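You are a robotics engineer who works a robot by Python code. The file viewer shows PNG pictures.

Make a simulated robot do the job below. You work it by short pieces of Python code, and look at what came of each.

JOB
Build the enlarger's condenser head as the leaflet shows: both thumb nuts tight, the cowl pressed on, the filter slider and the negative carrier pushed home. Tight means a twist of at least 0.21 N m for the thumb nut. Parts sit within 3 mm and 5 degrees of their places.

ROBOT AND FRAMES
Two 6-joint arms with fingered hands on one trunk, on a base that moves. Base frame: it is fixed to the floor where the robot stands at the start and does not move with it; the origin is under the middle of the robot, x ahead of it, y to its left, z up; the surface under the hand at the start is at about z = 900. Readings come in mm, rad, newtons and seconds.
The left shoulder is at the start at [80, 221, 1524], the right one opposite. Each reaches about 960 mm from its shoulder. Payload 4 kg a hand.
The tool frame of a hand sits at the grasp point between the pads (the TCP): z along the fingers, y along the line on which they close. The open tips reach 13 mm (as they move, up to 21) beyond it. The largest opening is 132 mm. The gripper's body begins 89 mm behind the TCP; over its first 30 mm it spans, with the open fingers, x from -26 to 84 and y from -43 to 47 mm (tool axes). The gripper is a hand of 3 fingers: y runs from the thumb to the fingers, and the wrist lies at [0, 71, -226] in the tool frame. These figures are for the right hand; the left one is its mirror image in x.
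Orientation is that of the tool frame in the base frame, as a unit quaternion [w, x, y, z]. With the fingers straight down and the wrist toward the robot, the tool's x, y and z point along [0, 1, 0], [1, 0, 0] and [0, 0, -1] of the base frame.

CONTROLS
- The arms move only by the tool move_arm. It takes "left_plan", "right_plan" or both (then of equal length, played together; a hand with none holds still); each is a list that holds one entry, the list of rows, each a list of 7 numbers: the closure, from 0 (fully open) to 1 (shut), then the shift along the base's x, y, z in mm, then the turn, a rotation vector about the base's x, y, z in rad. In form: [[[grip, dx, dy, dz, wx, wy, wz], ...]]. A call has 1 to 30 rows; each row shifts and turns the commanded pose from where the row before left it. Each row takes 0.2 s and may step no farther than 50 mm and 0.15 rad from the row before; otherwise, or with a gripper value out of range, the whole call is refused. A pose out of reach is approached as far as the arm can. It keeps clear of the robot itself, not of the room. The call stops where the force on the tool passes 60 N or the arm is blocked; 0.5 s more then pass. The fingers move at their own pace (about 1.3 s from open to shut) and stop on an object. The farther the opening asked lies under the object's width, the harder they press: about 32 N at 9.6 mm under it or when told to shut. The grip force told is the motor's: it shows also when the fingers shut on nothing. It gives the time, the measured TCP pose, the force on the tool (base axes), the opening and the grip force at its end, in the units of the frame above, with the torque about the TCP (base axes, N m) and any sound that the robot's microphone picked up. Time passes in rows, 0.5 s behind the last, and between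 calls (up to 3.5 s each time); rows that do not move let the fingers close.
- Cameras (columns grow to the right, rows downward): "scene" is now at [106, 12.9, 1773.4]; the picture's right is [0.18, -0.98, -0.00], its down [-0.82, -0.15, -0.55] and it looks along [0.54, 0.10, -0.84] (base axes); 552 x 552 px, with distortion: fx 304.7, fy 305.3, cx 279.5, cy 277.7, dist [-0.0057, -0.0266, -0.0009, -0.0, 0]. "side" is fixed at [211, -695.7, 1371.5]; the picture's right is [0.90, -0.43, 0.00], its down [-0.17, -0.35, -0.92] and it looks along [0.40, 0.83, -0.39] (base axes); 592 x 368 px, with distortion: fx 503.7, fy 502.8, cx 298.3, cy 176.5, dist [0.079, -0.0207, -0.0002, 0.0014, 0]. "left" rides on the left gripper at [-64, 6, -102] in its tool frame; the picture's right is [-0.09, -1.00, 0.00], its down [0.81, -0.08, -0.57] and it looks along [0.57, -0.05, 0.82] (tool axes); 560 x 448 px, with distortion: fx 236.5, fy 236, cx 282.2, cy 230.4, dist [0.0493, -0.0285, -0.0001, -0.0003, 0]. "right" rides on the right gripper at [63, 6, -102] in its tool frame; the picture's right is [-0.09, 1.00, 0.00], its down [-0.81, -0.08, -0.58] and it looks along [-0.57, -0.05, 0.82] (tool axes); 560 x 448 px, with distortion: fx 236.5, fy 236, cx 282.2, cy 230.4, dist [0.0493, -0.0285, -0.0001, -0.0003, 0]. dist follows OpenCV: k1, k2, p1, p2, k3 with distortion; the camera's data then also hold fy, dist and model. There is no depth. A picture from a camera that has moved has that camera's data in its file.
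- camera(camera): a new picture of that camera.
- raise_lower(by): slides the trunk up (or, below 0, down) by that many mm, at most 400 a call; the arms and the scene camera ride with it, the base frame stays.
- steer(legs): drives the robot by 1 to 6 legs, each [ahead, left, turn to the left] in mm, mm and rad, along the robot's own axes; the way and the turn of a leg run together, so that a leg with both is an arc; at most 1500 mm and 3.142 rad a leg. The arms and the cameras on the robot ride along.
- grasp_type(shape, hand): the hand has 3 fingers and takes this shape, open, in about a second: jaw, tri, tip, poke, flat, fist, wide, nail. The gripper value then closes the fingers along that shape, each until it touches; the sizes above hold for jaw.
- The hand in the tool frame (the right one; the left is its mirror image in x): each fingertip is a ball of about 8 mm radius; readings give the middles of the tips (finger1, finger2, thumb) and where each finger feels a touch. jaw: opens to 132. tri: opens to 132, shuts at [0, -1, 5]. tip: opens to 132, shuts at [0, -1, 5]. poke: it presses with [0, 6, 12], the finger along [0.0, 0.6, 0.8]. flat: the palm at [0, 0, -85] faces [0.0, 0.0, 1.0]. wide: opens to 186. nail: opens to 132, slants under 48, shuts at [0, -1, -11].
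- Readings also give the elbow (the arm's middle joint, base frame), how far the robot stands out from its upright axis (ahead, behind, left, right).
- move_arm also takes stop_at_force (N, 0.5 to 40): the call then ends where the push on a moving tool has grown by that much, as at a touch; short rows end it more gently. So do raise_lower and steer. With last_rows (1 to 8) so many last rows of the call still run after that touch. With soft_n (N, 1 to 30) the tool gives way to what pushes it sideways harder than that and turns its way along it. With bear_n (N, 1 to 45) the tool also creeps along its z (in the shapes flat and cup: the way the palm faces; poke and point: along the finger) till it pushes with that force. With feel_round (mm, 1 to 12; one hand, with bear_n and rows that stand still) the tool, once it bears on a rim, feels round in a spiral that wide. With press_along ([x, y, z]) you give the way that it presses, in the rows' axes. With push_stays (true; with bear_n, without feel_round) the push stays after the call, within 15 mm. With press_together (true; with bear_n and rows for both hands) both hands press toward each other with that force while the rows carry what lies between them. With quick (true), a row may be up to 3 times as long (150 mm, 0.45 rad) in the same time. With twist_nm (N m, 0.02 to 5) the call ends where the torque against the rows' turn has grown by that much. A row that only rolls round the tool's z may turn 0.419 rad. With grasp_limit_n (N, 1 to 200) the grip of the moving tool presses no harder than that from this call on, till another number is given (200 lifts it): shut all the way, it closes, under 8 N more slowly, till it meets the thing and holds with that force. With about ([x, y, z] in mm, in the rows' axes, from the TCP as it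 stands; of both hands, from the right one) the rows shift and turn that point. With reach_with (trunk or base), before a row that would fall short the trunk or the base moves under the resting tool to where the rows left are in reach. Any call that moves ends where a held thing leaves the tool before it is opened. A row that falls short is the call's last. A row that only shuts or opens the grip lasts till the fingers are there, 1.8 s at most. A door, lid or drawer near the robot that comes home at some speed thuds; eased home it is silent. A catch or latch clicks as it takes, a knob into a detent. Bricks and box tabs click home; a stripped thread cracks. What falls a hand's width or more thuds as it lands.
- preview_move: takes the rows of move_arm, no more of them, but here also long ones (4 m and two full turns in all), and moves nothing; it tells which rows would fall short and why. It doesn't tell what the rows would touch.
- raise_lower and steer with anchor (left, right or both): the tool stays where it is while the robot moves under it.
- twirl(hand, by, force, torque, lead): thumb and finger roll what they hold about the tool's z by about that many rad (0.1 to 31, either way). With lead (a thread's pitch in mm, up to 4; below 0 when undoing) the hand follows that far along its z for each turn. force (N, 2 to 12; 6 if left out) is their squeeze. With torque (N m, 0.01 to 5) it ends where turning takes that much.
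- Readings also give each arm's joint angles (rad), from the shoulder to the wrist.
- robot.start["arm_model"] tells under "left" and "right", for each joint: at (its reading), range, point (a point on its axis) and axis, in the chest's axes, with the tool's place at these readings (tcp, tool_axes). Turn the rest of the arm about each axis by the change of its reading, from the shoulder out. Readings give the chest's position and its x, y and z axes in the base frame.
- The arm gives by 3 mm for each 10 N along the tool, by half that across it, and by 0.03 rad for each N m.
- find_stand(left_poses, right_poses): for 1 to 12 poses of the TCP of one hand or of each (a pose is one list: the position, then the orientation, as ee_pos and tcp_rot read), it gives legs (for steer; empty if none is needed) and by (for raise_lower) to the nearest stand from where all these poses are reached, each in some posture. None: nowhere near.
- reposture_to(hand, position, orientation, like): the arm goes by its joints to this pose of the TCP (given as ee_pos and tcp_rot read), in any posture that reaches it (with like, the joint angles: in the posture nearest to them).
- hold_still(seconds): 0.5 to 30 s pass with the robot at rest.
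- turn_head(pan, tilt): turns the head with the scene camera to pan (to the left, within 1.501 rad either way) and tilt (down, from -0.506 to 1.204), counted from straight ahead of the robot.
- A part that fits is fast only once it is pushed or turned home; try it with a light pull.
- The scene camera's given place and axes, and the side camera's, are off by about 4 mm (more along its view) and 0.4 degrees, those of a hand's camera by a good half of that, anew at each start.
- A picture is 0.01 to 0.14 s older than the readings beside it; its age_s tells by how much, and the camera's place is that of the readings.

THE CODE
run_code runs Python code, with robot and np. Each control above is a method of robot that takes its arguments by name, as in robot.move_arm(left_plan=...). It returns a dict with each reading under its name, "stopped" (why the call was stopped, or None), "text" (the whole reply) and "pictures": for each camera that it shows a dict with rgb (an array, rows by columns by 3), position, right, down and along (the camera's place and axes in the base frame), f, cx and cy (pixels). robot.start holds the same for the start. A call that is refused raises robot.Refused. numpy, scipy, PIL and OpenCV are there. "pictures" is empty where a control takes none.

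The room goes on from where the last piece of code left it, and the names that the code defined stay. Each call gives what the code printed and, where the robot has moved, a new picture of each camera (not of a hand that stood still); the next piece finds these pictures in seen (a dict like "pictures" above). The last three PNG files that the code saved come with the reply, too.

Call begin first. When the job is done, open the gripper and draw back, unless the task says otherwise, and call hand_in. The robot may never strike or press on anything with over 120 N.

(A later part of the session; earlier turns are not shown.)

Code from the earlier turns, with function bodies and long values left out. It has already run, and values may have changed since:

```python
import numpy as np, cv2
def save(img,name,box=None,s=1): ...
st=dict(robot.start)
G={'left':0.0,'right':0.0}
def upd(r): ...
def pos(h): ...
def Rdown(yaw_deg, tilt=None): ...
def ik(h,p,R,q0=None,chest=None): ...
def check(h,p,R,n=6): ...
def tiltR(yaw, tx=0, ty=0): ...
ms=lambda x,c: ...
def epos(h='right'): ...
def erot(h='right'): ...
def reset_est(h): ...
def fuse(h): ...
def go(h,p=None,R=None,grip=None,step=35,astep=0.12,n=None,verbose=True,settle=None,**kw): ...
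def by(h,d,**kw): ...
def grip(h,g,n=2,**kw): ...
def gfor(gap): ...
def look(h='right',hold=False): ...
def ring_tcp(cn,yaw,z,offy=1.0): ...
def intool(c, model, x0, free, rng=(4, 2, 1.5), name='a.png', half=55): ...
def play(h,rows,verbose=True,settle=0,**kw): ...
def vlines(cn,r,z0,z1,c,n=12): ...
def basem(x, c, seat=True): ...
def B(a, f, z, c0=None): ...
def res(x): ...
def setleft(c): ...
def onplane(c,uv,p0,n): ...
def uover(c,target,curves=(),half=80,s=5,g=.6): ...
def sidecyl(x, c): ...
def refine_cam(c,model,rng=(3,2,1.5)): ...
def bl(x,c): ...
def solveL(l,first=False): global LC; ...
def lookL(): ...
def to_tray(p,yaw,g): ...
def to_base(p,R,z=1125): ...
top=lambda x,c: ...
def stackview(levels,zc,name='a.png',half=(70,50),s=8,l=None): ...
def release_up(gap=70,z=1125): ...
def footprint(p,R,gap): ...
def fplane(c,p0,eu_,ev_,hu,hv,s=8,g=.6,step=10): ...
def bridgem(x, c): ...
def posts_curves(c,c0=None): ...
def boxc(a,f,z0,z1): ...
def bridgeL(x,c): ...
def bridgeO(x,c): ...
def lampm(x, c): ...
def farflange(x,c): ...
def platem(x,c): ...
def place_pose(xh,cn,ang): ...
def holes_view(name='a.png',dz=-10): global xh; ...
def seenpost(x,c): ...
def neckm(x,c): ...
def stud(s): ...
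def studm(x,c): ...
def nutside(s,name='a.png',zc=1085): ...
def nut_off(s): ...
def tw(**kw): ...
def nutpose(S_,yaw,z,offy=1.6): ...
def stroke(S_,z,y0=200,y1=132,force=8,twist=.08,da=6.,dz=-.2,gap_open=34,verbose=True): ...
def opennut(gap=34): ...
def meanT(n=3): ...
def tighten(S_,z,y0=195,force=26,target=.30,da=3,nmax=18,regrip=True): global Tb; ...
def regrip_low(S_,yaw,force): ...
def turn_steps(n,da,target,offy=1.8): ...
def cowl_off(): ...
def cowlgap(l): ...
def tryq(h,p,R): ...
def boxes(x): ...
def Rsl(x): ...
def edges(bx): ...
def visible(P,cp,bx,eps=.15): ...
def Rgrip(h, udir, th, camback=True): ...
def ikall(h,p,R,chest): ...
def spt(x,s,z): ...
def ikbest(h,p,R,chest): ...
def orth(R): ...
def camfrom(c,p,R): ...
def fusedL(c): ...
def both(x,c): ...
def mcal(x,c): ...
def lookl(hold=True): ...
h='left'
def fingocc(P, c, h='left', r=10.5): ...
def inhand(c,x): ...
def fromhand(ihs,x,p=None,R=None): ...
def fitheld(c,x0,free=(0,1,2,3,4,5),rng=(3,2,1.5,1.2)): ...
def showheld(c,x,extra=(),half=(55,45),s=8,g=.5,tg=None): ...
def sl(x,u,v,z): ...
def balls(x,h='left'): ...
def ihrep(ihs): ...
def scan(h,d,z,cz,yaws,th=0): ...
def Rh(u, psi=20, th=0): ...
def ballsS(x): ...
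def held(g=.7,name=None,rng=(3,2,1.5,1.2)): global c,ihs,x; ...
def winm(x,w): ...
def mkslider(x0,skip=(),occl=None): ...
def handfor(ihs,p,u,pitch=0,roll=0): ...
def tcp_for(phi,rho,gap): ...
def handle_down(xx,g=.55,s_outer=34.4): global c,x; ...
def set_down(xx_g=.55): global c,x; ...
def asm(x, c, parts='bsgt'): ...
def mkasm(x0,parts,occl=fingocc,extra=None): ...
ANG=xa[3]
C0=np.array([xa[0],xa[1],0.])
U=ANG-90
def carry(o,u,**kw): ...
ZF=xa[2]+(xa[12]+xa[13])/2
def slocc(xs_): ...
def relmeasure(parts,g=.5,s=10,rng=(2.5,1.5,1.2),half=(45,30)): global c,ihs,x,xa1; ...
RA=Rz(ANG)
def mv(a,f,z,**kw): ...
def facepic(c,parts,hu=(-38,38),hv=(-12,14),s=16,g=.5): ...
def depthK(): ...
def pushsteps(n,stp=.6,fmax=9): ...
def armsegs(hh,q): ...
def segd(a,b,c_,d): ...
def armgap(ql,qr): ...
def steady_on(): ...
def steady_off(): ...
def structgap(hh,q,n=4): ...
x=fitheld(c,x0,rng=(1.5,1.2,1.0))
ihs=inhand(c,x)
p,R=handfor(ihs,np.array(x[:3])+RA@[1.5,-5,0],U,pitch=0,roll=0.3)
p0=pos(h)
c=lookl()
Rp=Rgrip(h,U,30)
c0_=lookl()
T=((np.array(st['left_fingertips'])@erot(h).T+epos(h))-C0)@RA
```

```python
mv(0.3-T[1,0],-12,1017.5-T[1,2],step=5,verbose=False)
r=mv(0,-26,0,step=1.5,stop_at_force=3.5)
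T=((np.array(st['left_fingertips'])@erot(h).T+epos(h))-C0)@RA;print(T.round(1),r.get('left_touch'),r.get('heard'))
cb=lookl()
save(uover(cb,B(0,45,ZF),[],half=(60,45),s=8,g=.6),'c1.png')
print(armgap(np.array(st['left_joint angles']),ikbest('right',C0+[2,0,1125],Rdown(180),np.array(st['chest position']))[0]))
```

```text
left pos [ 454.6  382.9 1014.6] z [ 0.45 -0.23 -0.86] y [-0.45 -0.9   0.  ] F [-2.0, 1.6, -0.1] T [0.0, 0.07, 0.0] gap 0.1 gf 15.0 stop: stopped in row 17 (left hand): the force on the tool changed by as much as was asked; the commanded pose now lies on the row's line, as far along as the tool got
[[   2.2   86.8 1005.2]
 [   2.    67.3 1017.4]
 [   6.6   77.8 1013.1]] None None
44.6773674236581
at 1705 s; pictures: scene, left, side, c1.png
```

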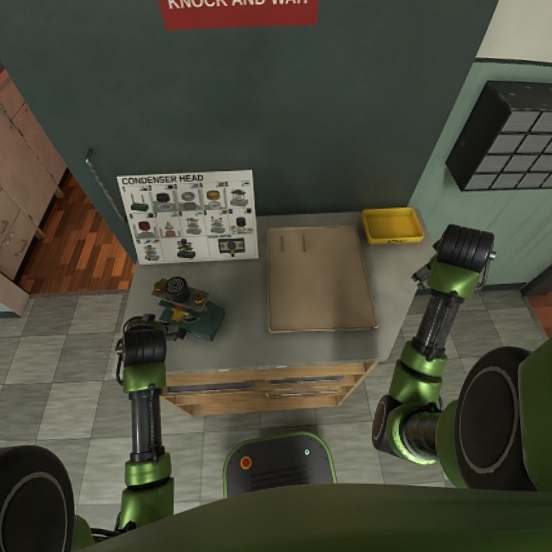

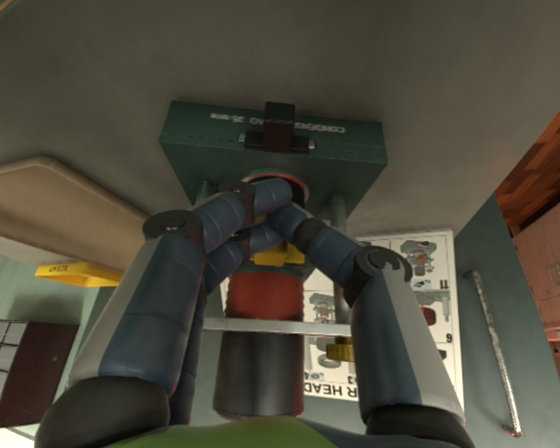

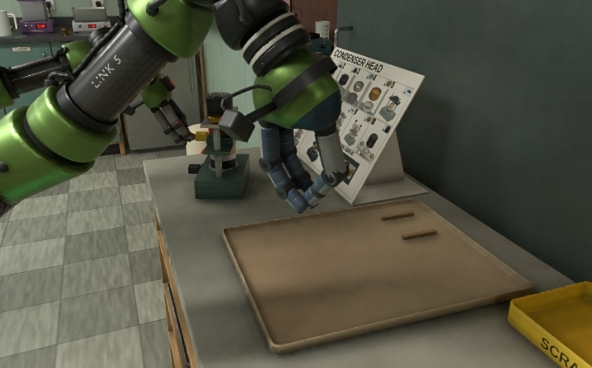

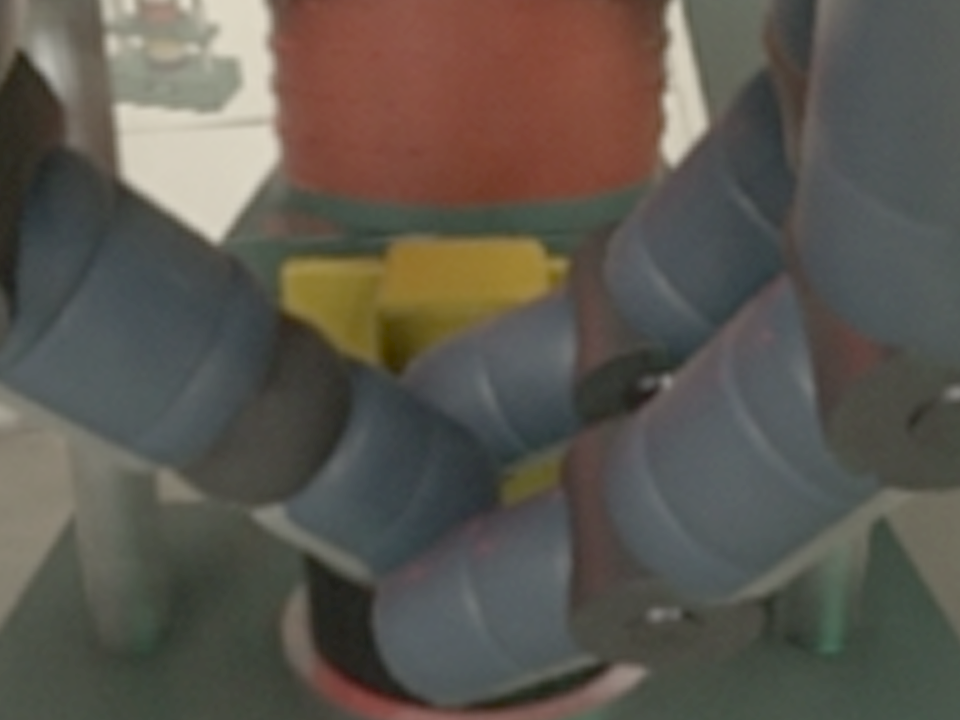

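```python
ql=np.array(st['left_joint angles']);q=np.array(st['right_joint angles'])
path=[(np.array([500,-50,1170.]),tiltR(140,0,-12)),(B(-200,-15,1175),tiltR(172,0,-8)),(B(-100,-5,1170),tiltR(180,0,-5)),(C0+[2,0,1160],Rdown(180))]
for p,R in path:
    q,e,m=ik('right',p,R,q);print(round(e,4),round(m,2),int(armgap(ql,q)));assert armgap(ql,q)>25 and e<1e-3
for p,R in path: go('right',p,R,step=28,verbose=False,settle=0 if p is not path[-1][0] else 2)
r=by('right',[0,0,-40],step=2.5,stop_at_force=4)
assert r['stopped'] and 1120<pos('right')[2]<1134
r=play('right',[[1.0,0,0,0,0,0,0]]*14,bear_n=25,push_stays=True)
r=pushsteps(14,stp=.8,fmax=14)
print(r.get('left_touch'),st['right_ft_force'])
c=lookl()
save(np.hstack([uover(cc,B(0,45,ZF),[],half=(50,40),s=8,g=.6) for cc in(cb,c)]),'c1.png')
```

```text
0.0 0.28 306
0.0 0.26 165
0.0 0.35 105
0.0 0.47 58
right pos [ 525.3  343.  1126.1] z [ 0. -0. -1.] y [-1. -0.  0.] F [-0.3, -1.1, 0.6] T [0.02, 0.01, 0.03] gap 0.1 gf 15.0 stop: stopped in row 16 (right hand): the force on the tool changed by as much as was asked; the commanded pose now lies on the row's line, as far along as the tool got
right pos [ 524.   343.5 1124.4] z [ 0.01  0.01 -1.  ] y [-1.    0.   -0.01] F [-2.6, -2.48, 21.44] T [-0.02, 0.0, 0.01] gap 0.1 gf 15.1 stop: None
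0 [   4.8   80.3 1016.8] [ 0.4  0.1 -0.1] None
1 [   4.8   80.1 1016.6] [-0.5  3.1  0.4] None
2 [   4.4   80.  1016.4] [-0.3  5.   1. ] None
3 [   3.9   78.6 1014.6] [-0.8  7.5  1.4] None
4 [   3.8   78.6 1014.5] [-0.6  8.6  1.4] None
5 [   3.9   78.5 1014.5] [-0.8  9.9  1.5] None
6 [   3.9   78.5 1014.7] [-1.  11.2  1. ] None
7 [   3.6   78.3 1014.7] [-0.8 13.2  0.2] None
8 [   3.6   78.3 1014.6] [-1.  13.7  0.8] None
9 [   2.5   79.5 1014.6] [-1.1 15.4  1.1] None
[None, [13.6, 0.5, 8.8], None] [1.0, -3.7, 24.1]
at 1730 s; pictures: scene, right, side, c1.png
```

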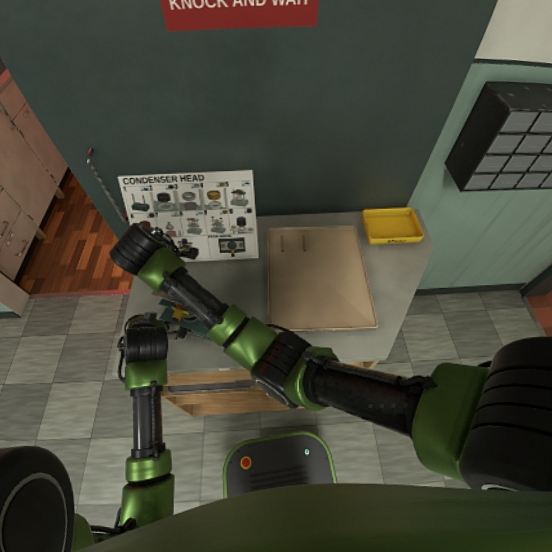

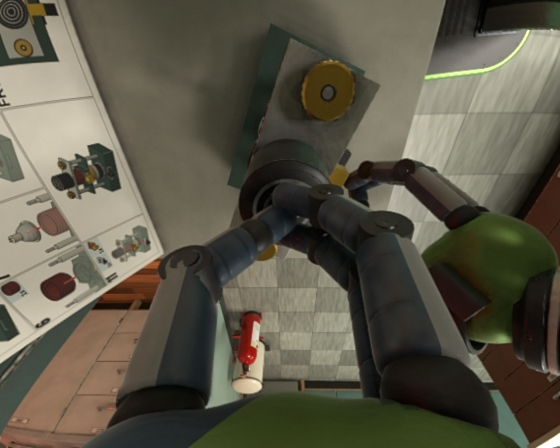

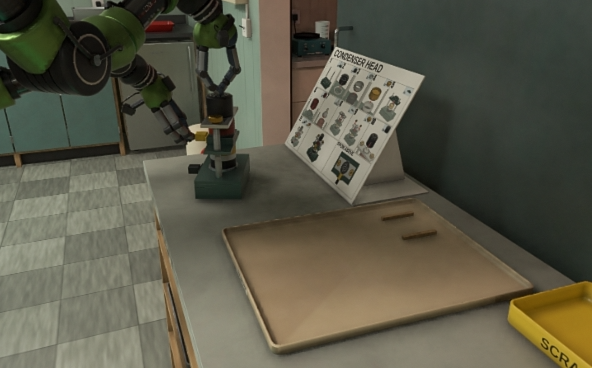

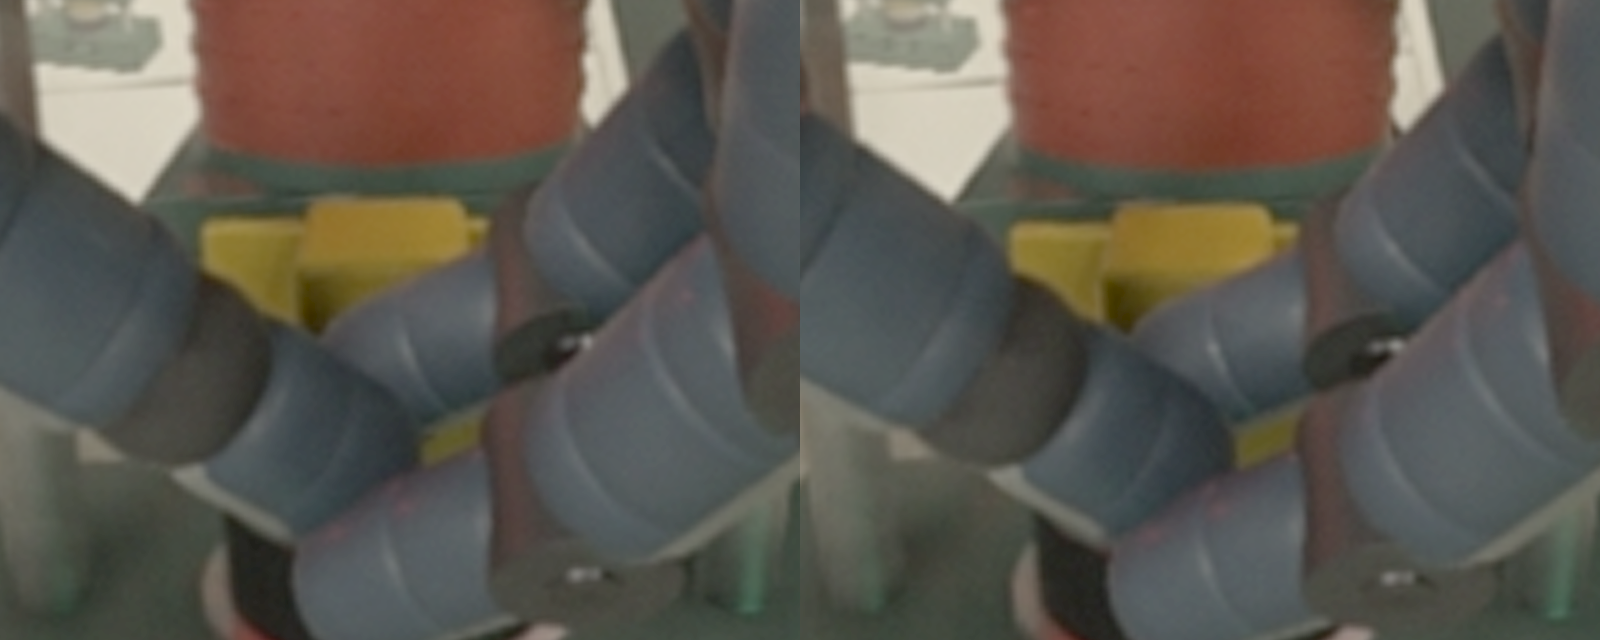

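```python
play(h,[[G[h]]+list(map(float,RA@np.array([0,1.5,0])))+[0,0,0]]*8,settle=1);reset_est(h)
mv(0,35,0,step=8)
go(h,B(20,135,1030),Rgrip(h,U,36),grip=0.,step=15);grip(h,0.,n=3,verbose=False)
play('right',[[1.0,0,0,2.0,0,0,0]]*6,settle=1);reset_est('right')
go('right',C0+[2,0,1175],Rdown(180),step=10)
cl1=lookl()
go(h,B(130,150,1040),Rh(U,10,25),step=20)
go('right',B(-170,0,1180),tiltR(172,0,-8),grip=0.,step=25,verbose=False,settle=0)
go('right',B(-190,40,1100),tiltR(ANG+90,0,-18),step=25,verbose=False,settle=0)
go('right',B(-135,27,1040),tiltR(ANG+90,0,-22),step=15)
cr1=look(hold=True);print((cr1['position']-C0)@RA)
go('right',B(-130,47,985),tiltR(ANG+90,0,-18),step=15)
cr2=look(hold=True);print((cr2['position']-C0)@RA)
save(np.hstack([uover(cr1,B(0,38,1016),[],half=(35,35),s=10,g=.55),uover(cr2,B(0,58,938),[],half=(35,35),s=10,g=.45)]),'c1.png')
save(uover(cl1,B(0,25,1010),[],half=(115,125),s=4.2,g=.55),'c2.png')
```

```text
left pos [ 449.7  383.3 1015.3] z [ 0.45 -0.22 -0.86] y [-0.45 -0.9  -0.  ] F [-0.3, -0.6, 0.5] T [-0.02, 0.02, 0.01] gap 0.1 gf 14.7 stop: None
left pos [ 417.8  400.2 1014.2] z [ 0.46 -0.22 -0.86] y [-0.45 -0.9  -0.  ] F [-0.01, 0.46, 0.17] T [0.0, 0.0, 0.02] gap 0.1 gf 14.8 stop: None
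left pos [ 410.   421.7 1029.6] z [ 0.53 -0.26 -0.81] y [-0.45 -0.9   0.  ] F [-0.11, 0.29, 0.44] T [0.0, -0.02, -0.01] gap 131.5 gf 0.1 stop: None
right pos [ 525.2  342.1 1124.2] z [ 0.  0. -1.] y [-1. -0. -0.] F [-0.4, 0.0, 6.0] T [0.02, -0.03, 0.01] gap 0.1 gf 15.1 stop: None
right pos [ 524.6  343.8 1172.8] z [ 0. -0. -1.] y [-1. -0. -0.] F [-0.26, -0.04, -0.42] T [-0.01, -0.01, -0.02] gap 0.1 gf 15.3 stop: None
  ! left hand out of reach, approached as far as the arm can: row 1 (row 1: the arm would meet the robot's body; short by 7.0 mm and 0.017 rad)
left pos [ 416.7  433.1 1029.6] z [ 0.51 -0.26 -0.82] y [-0.46 -0.89 -0.01] F [0.4, -0.6, -0.1] T [0.02, 0.02, -0.04] gap 131.5 gf 0.0 stop: None
right pos [ 439.1  232.8 1040.3] z [ 0.16  0.34 -0.93] y [-0.9   0.44  0.  ] F [0.71, 0.22, -0.27] T [0.03, 0.02, -0.05] gap 131.4 gf 0.1 stop: None
[-240.95   32.17 1117.78]
right pos [421.6 248.8 984.5] z [ 0.14  0.28 -0.95] y [-0.9   0.45  0.  ] F [-0.11, 0.13, 0.23] T [-0.04, -0.01, -0.01] gap 131.4 gf 0.1 stop: None
[-229.63   54.13 1069.05]
at 1747 s; pictures: scene, right, left, side, c1.png, c2.png
```

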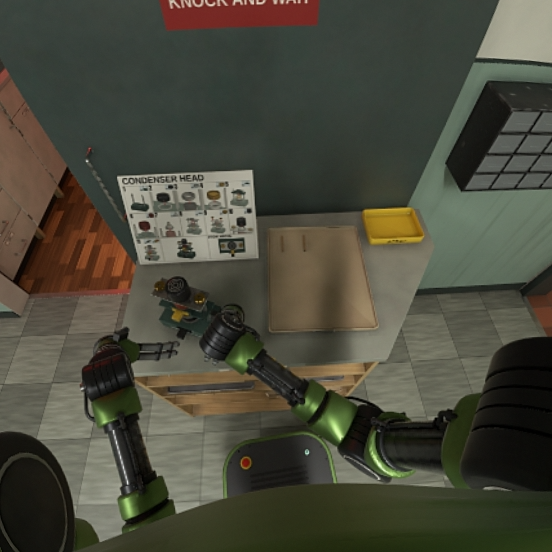

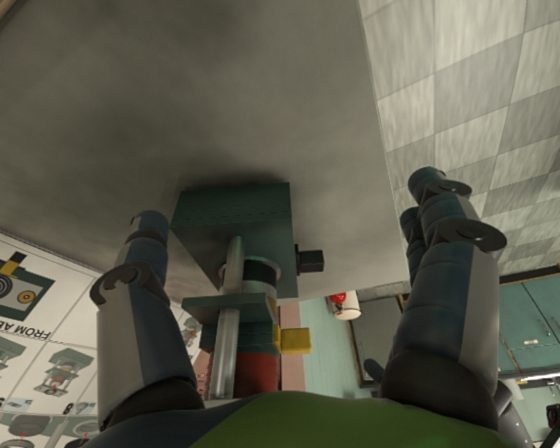

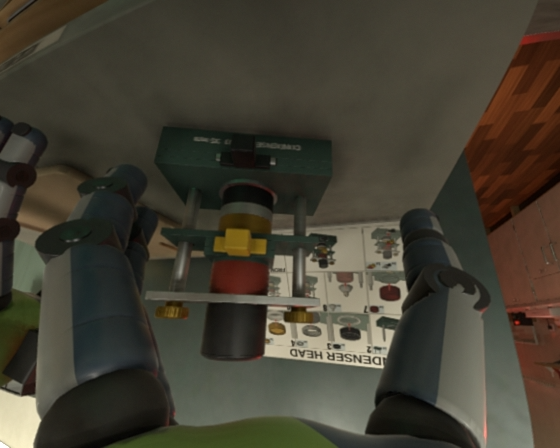

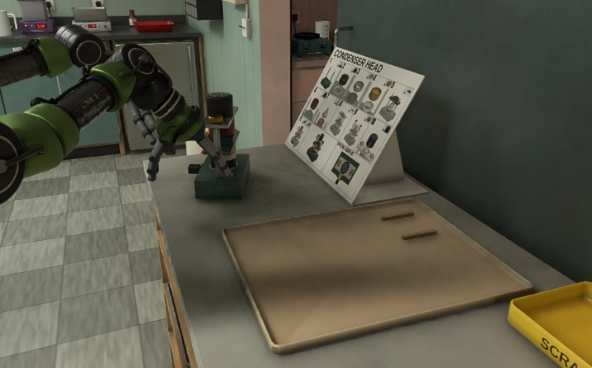

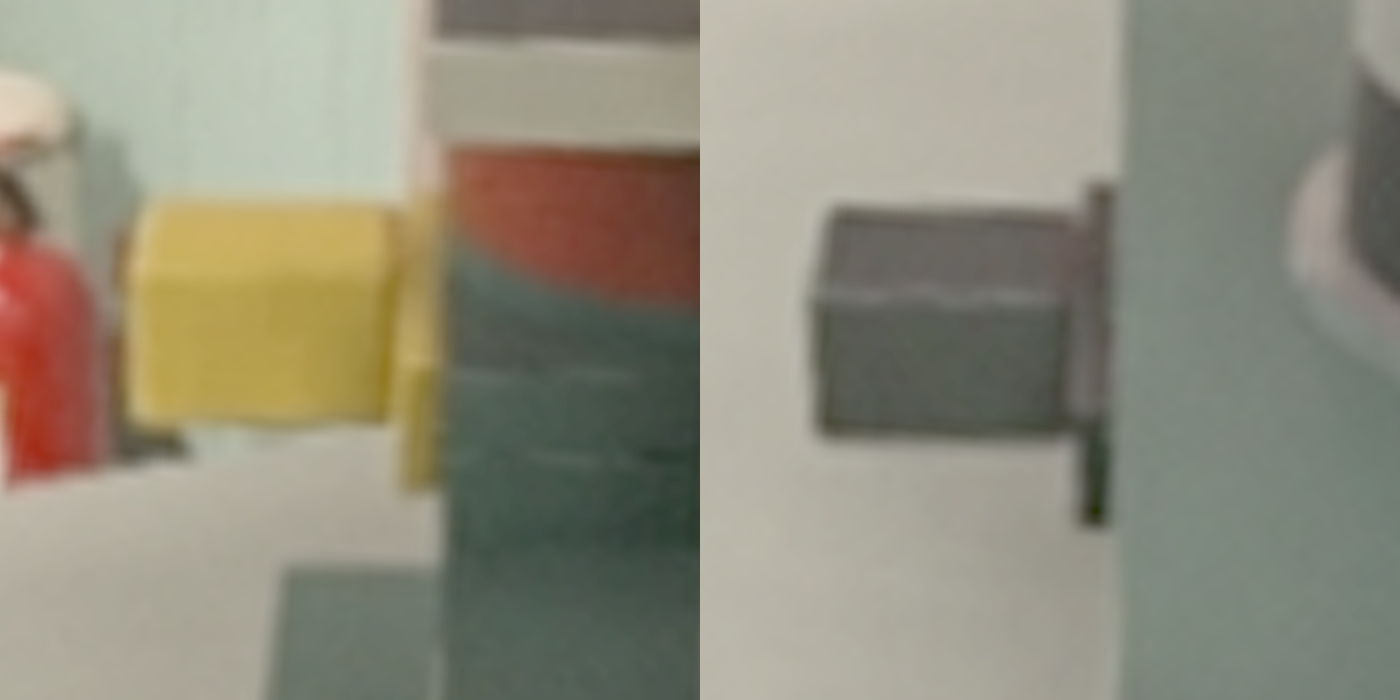

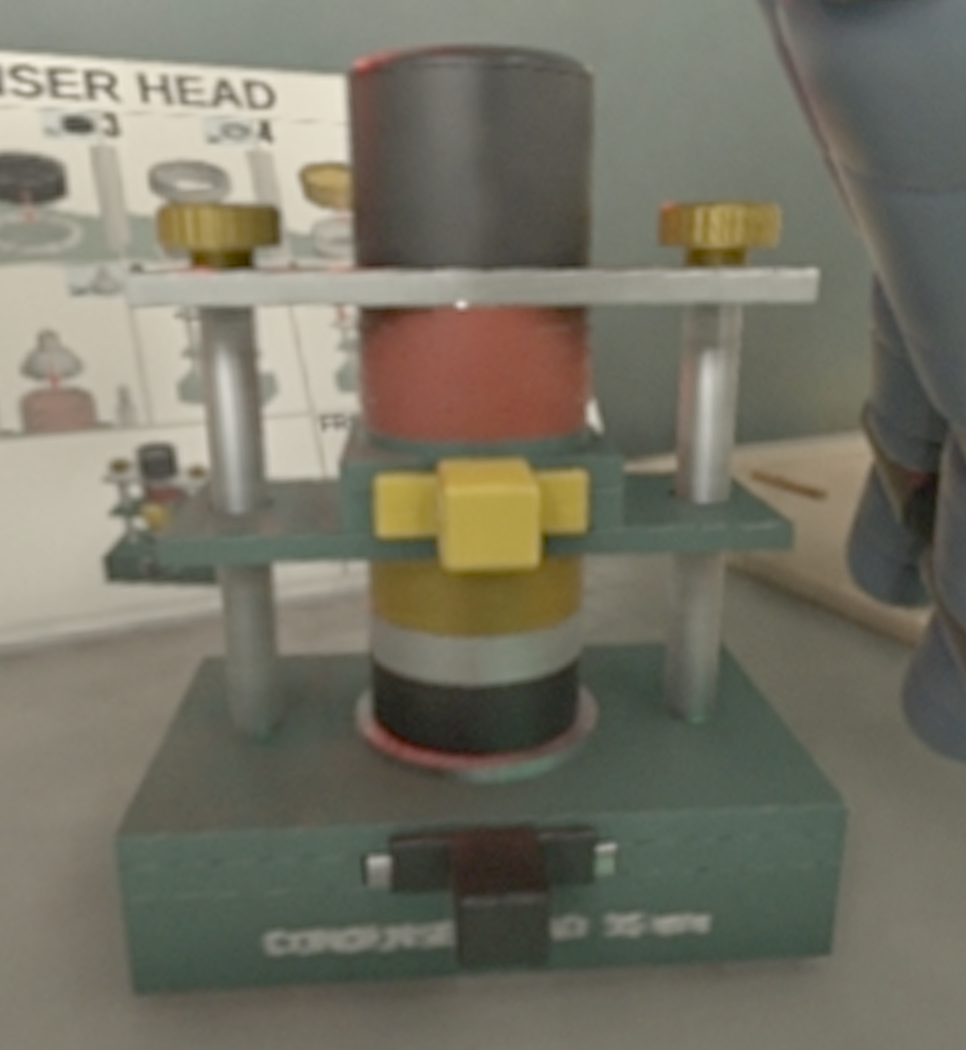

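```python
go('right',B(-200,30,1080),tiltR(ANG+90,0,-15),step=20,verbose=False,settle=0)
# look at the leaflet's lower row from above the free strip of table
cl2=lookl()
go('right',[470,-80,1150],tiltR(135,0,-15),step=30)
p,R=np.array([450,520,1170.]),Rgrip(h,-15,20)
check(h,p,R,4)
go(h,B(50,135,1100),Rgrip(h,U,24),step=15,verbose=False)
go(h,p,R,step=15)
cl3=lookl()
tgt=onplane if False else None
ims=[uover(cl3,[790,330,965],[],half=(210,75),s=4.2,g=.9)]
save(ims[0],'c1.png')
print(st['left_finger_gap'],st['right_finger_gap'],pos('left'),pos('right'))
```

```text
right pos [ 471.8  -80.5 1148.5] z [ 0.18  0.18 -0.97] y [-0.71  0.7  -0.  ] F [0.19, -0.33, -0.18] T [-0.01, 0.04, -0.02] gap 131.4 gf 0.1 stop: None
0.25 [ 0.3  -0.33  0.    2.28 -0.24 -1.12 -2.1 ] 0.0 0.29
0.5 [ 0.31 -0.22  0.    2.32 -0.28 -1.32 -2.13] 0.0 0.25
0.75 [ 0.33 -0.09  0.    2.33 -0.33 -1.52 -2.18] 0.0 0.23
1.0 [ 0.34  0.05  0.    2.32 -0.39 -1.68 -2.24] 0.0 0.24
left pos [ 449.6  520.4 1170.4] z [ 0.33 -0.09 -0.94] y [-0.26 -0.97  0.  ] F [-0.27, 0.09, 0.3] T [-0.02, 0.0, -0.03] gap 131.5 gf 0.1 stop: None
131.5 131.4 [ 450.   520.4 1170.3] [ 472.9  -80.4 1149.9]
at 1757 s; pictures: scene, right, left, side, c1.png
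```

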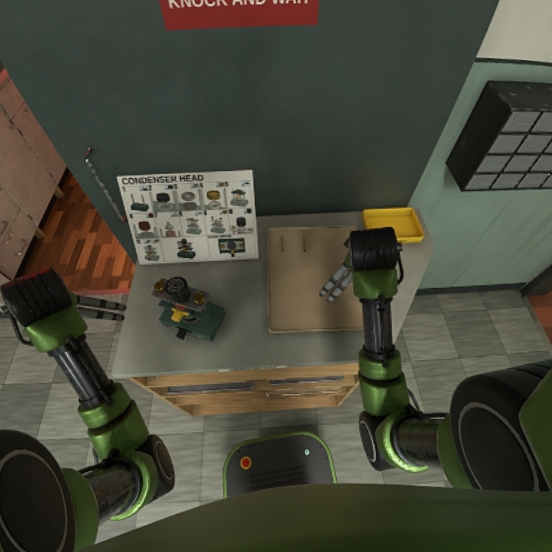

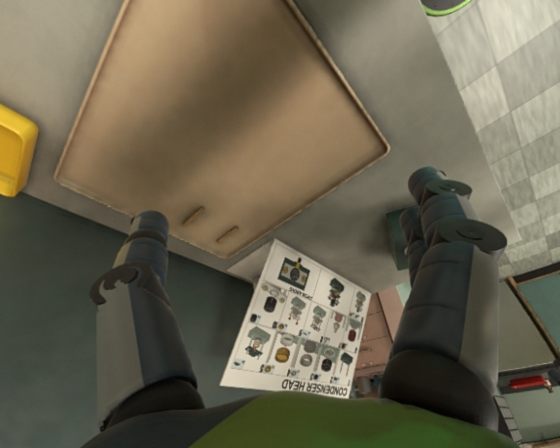

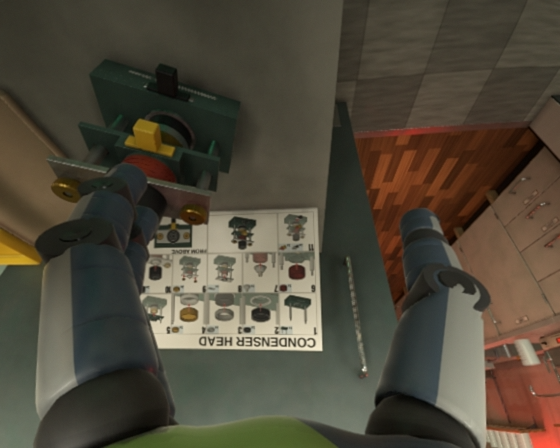

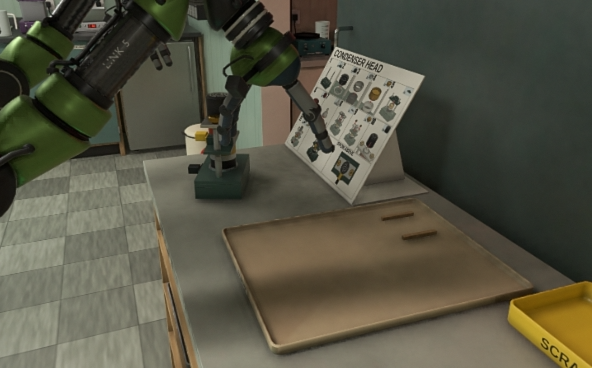

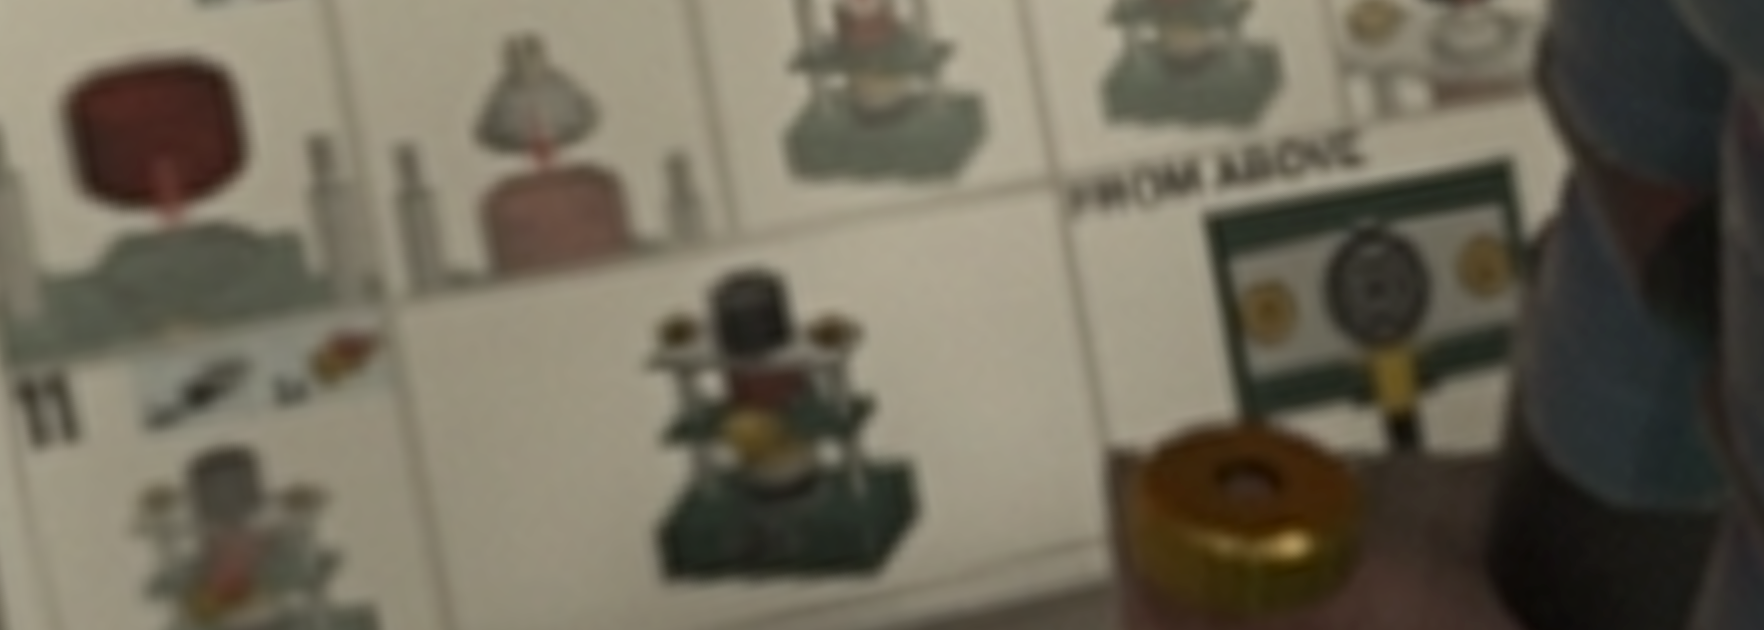

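Request:
hand_in()

```text
Handed in.
```

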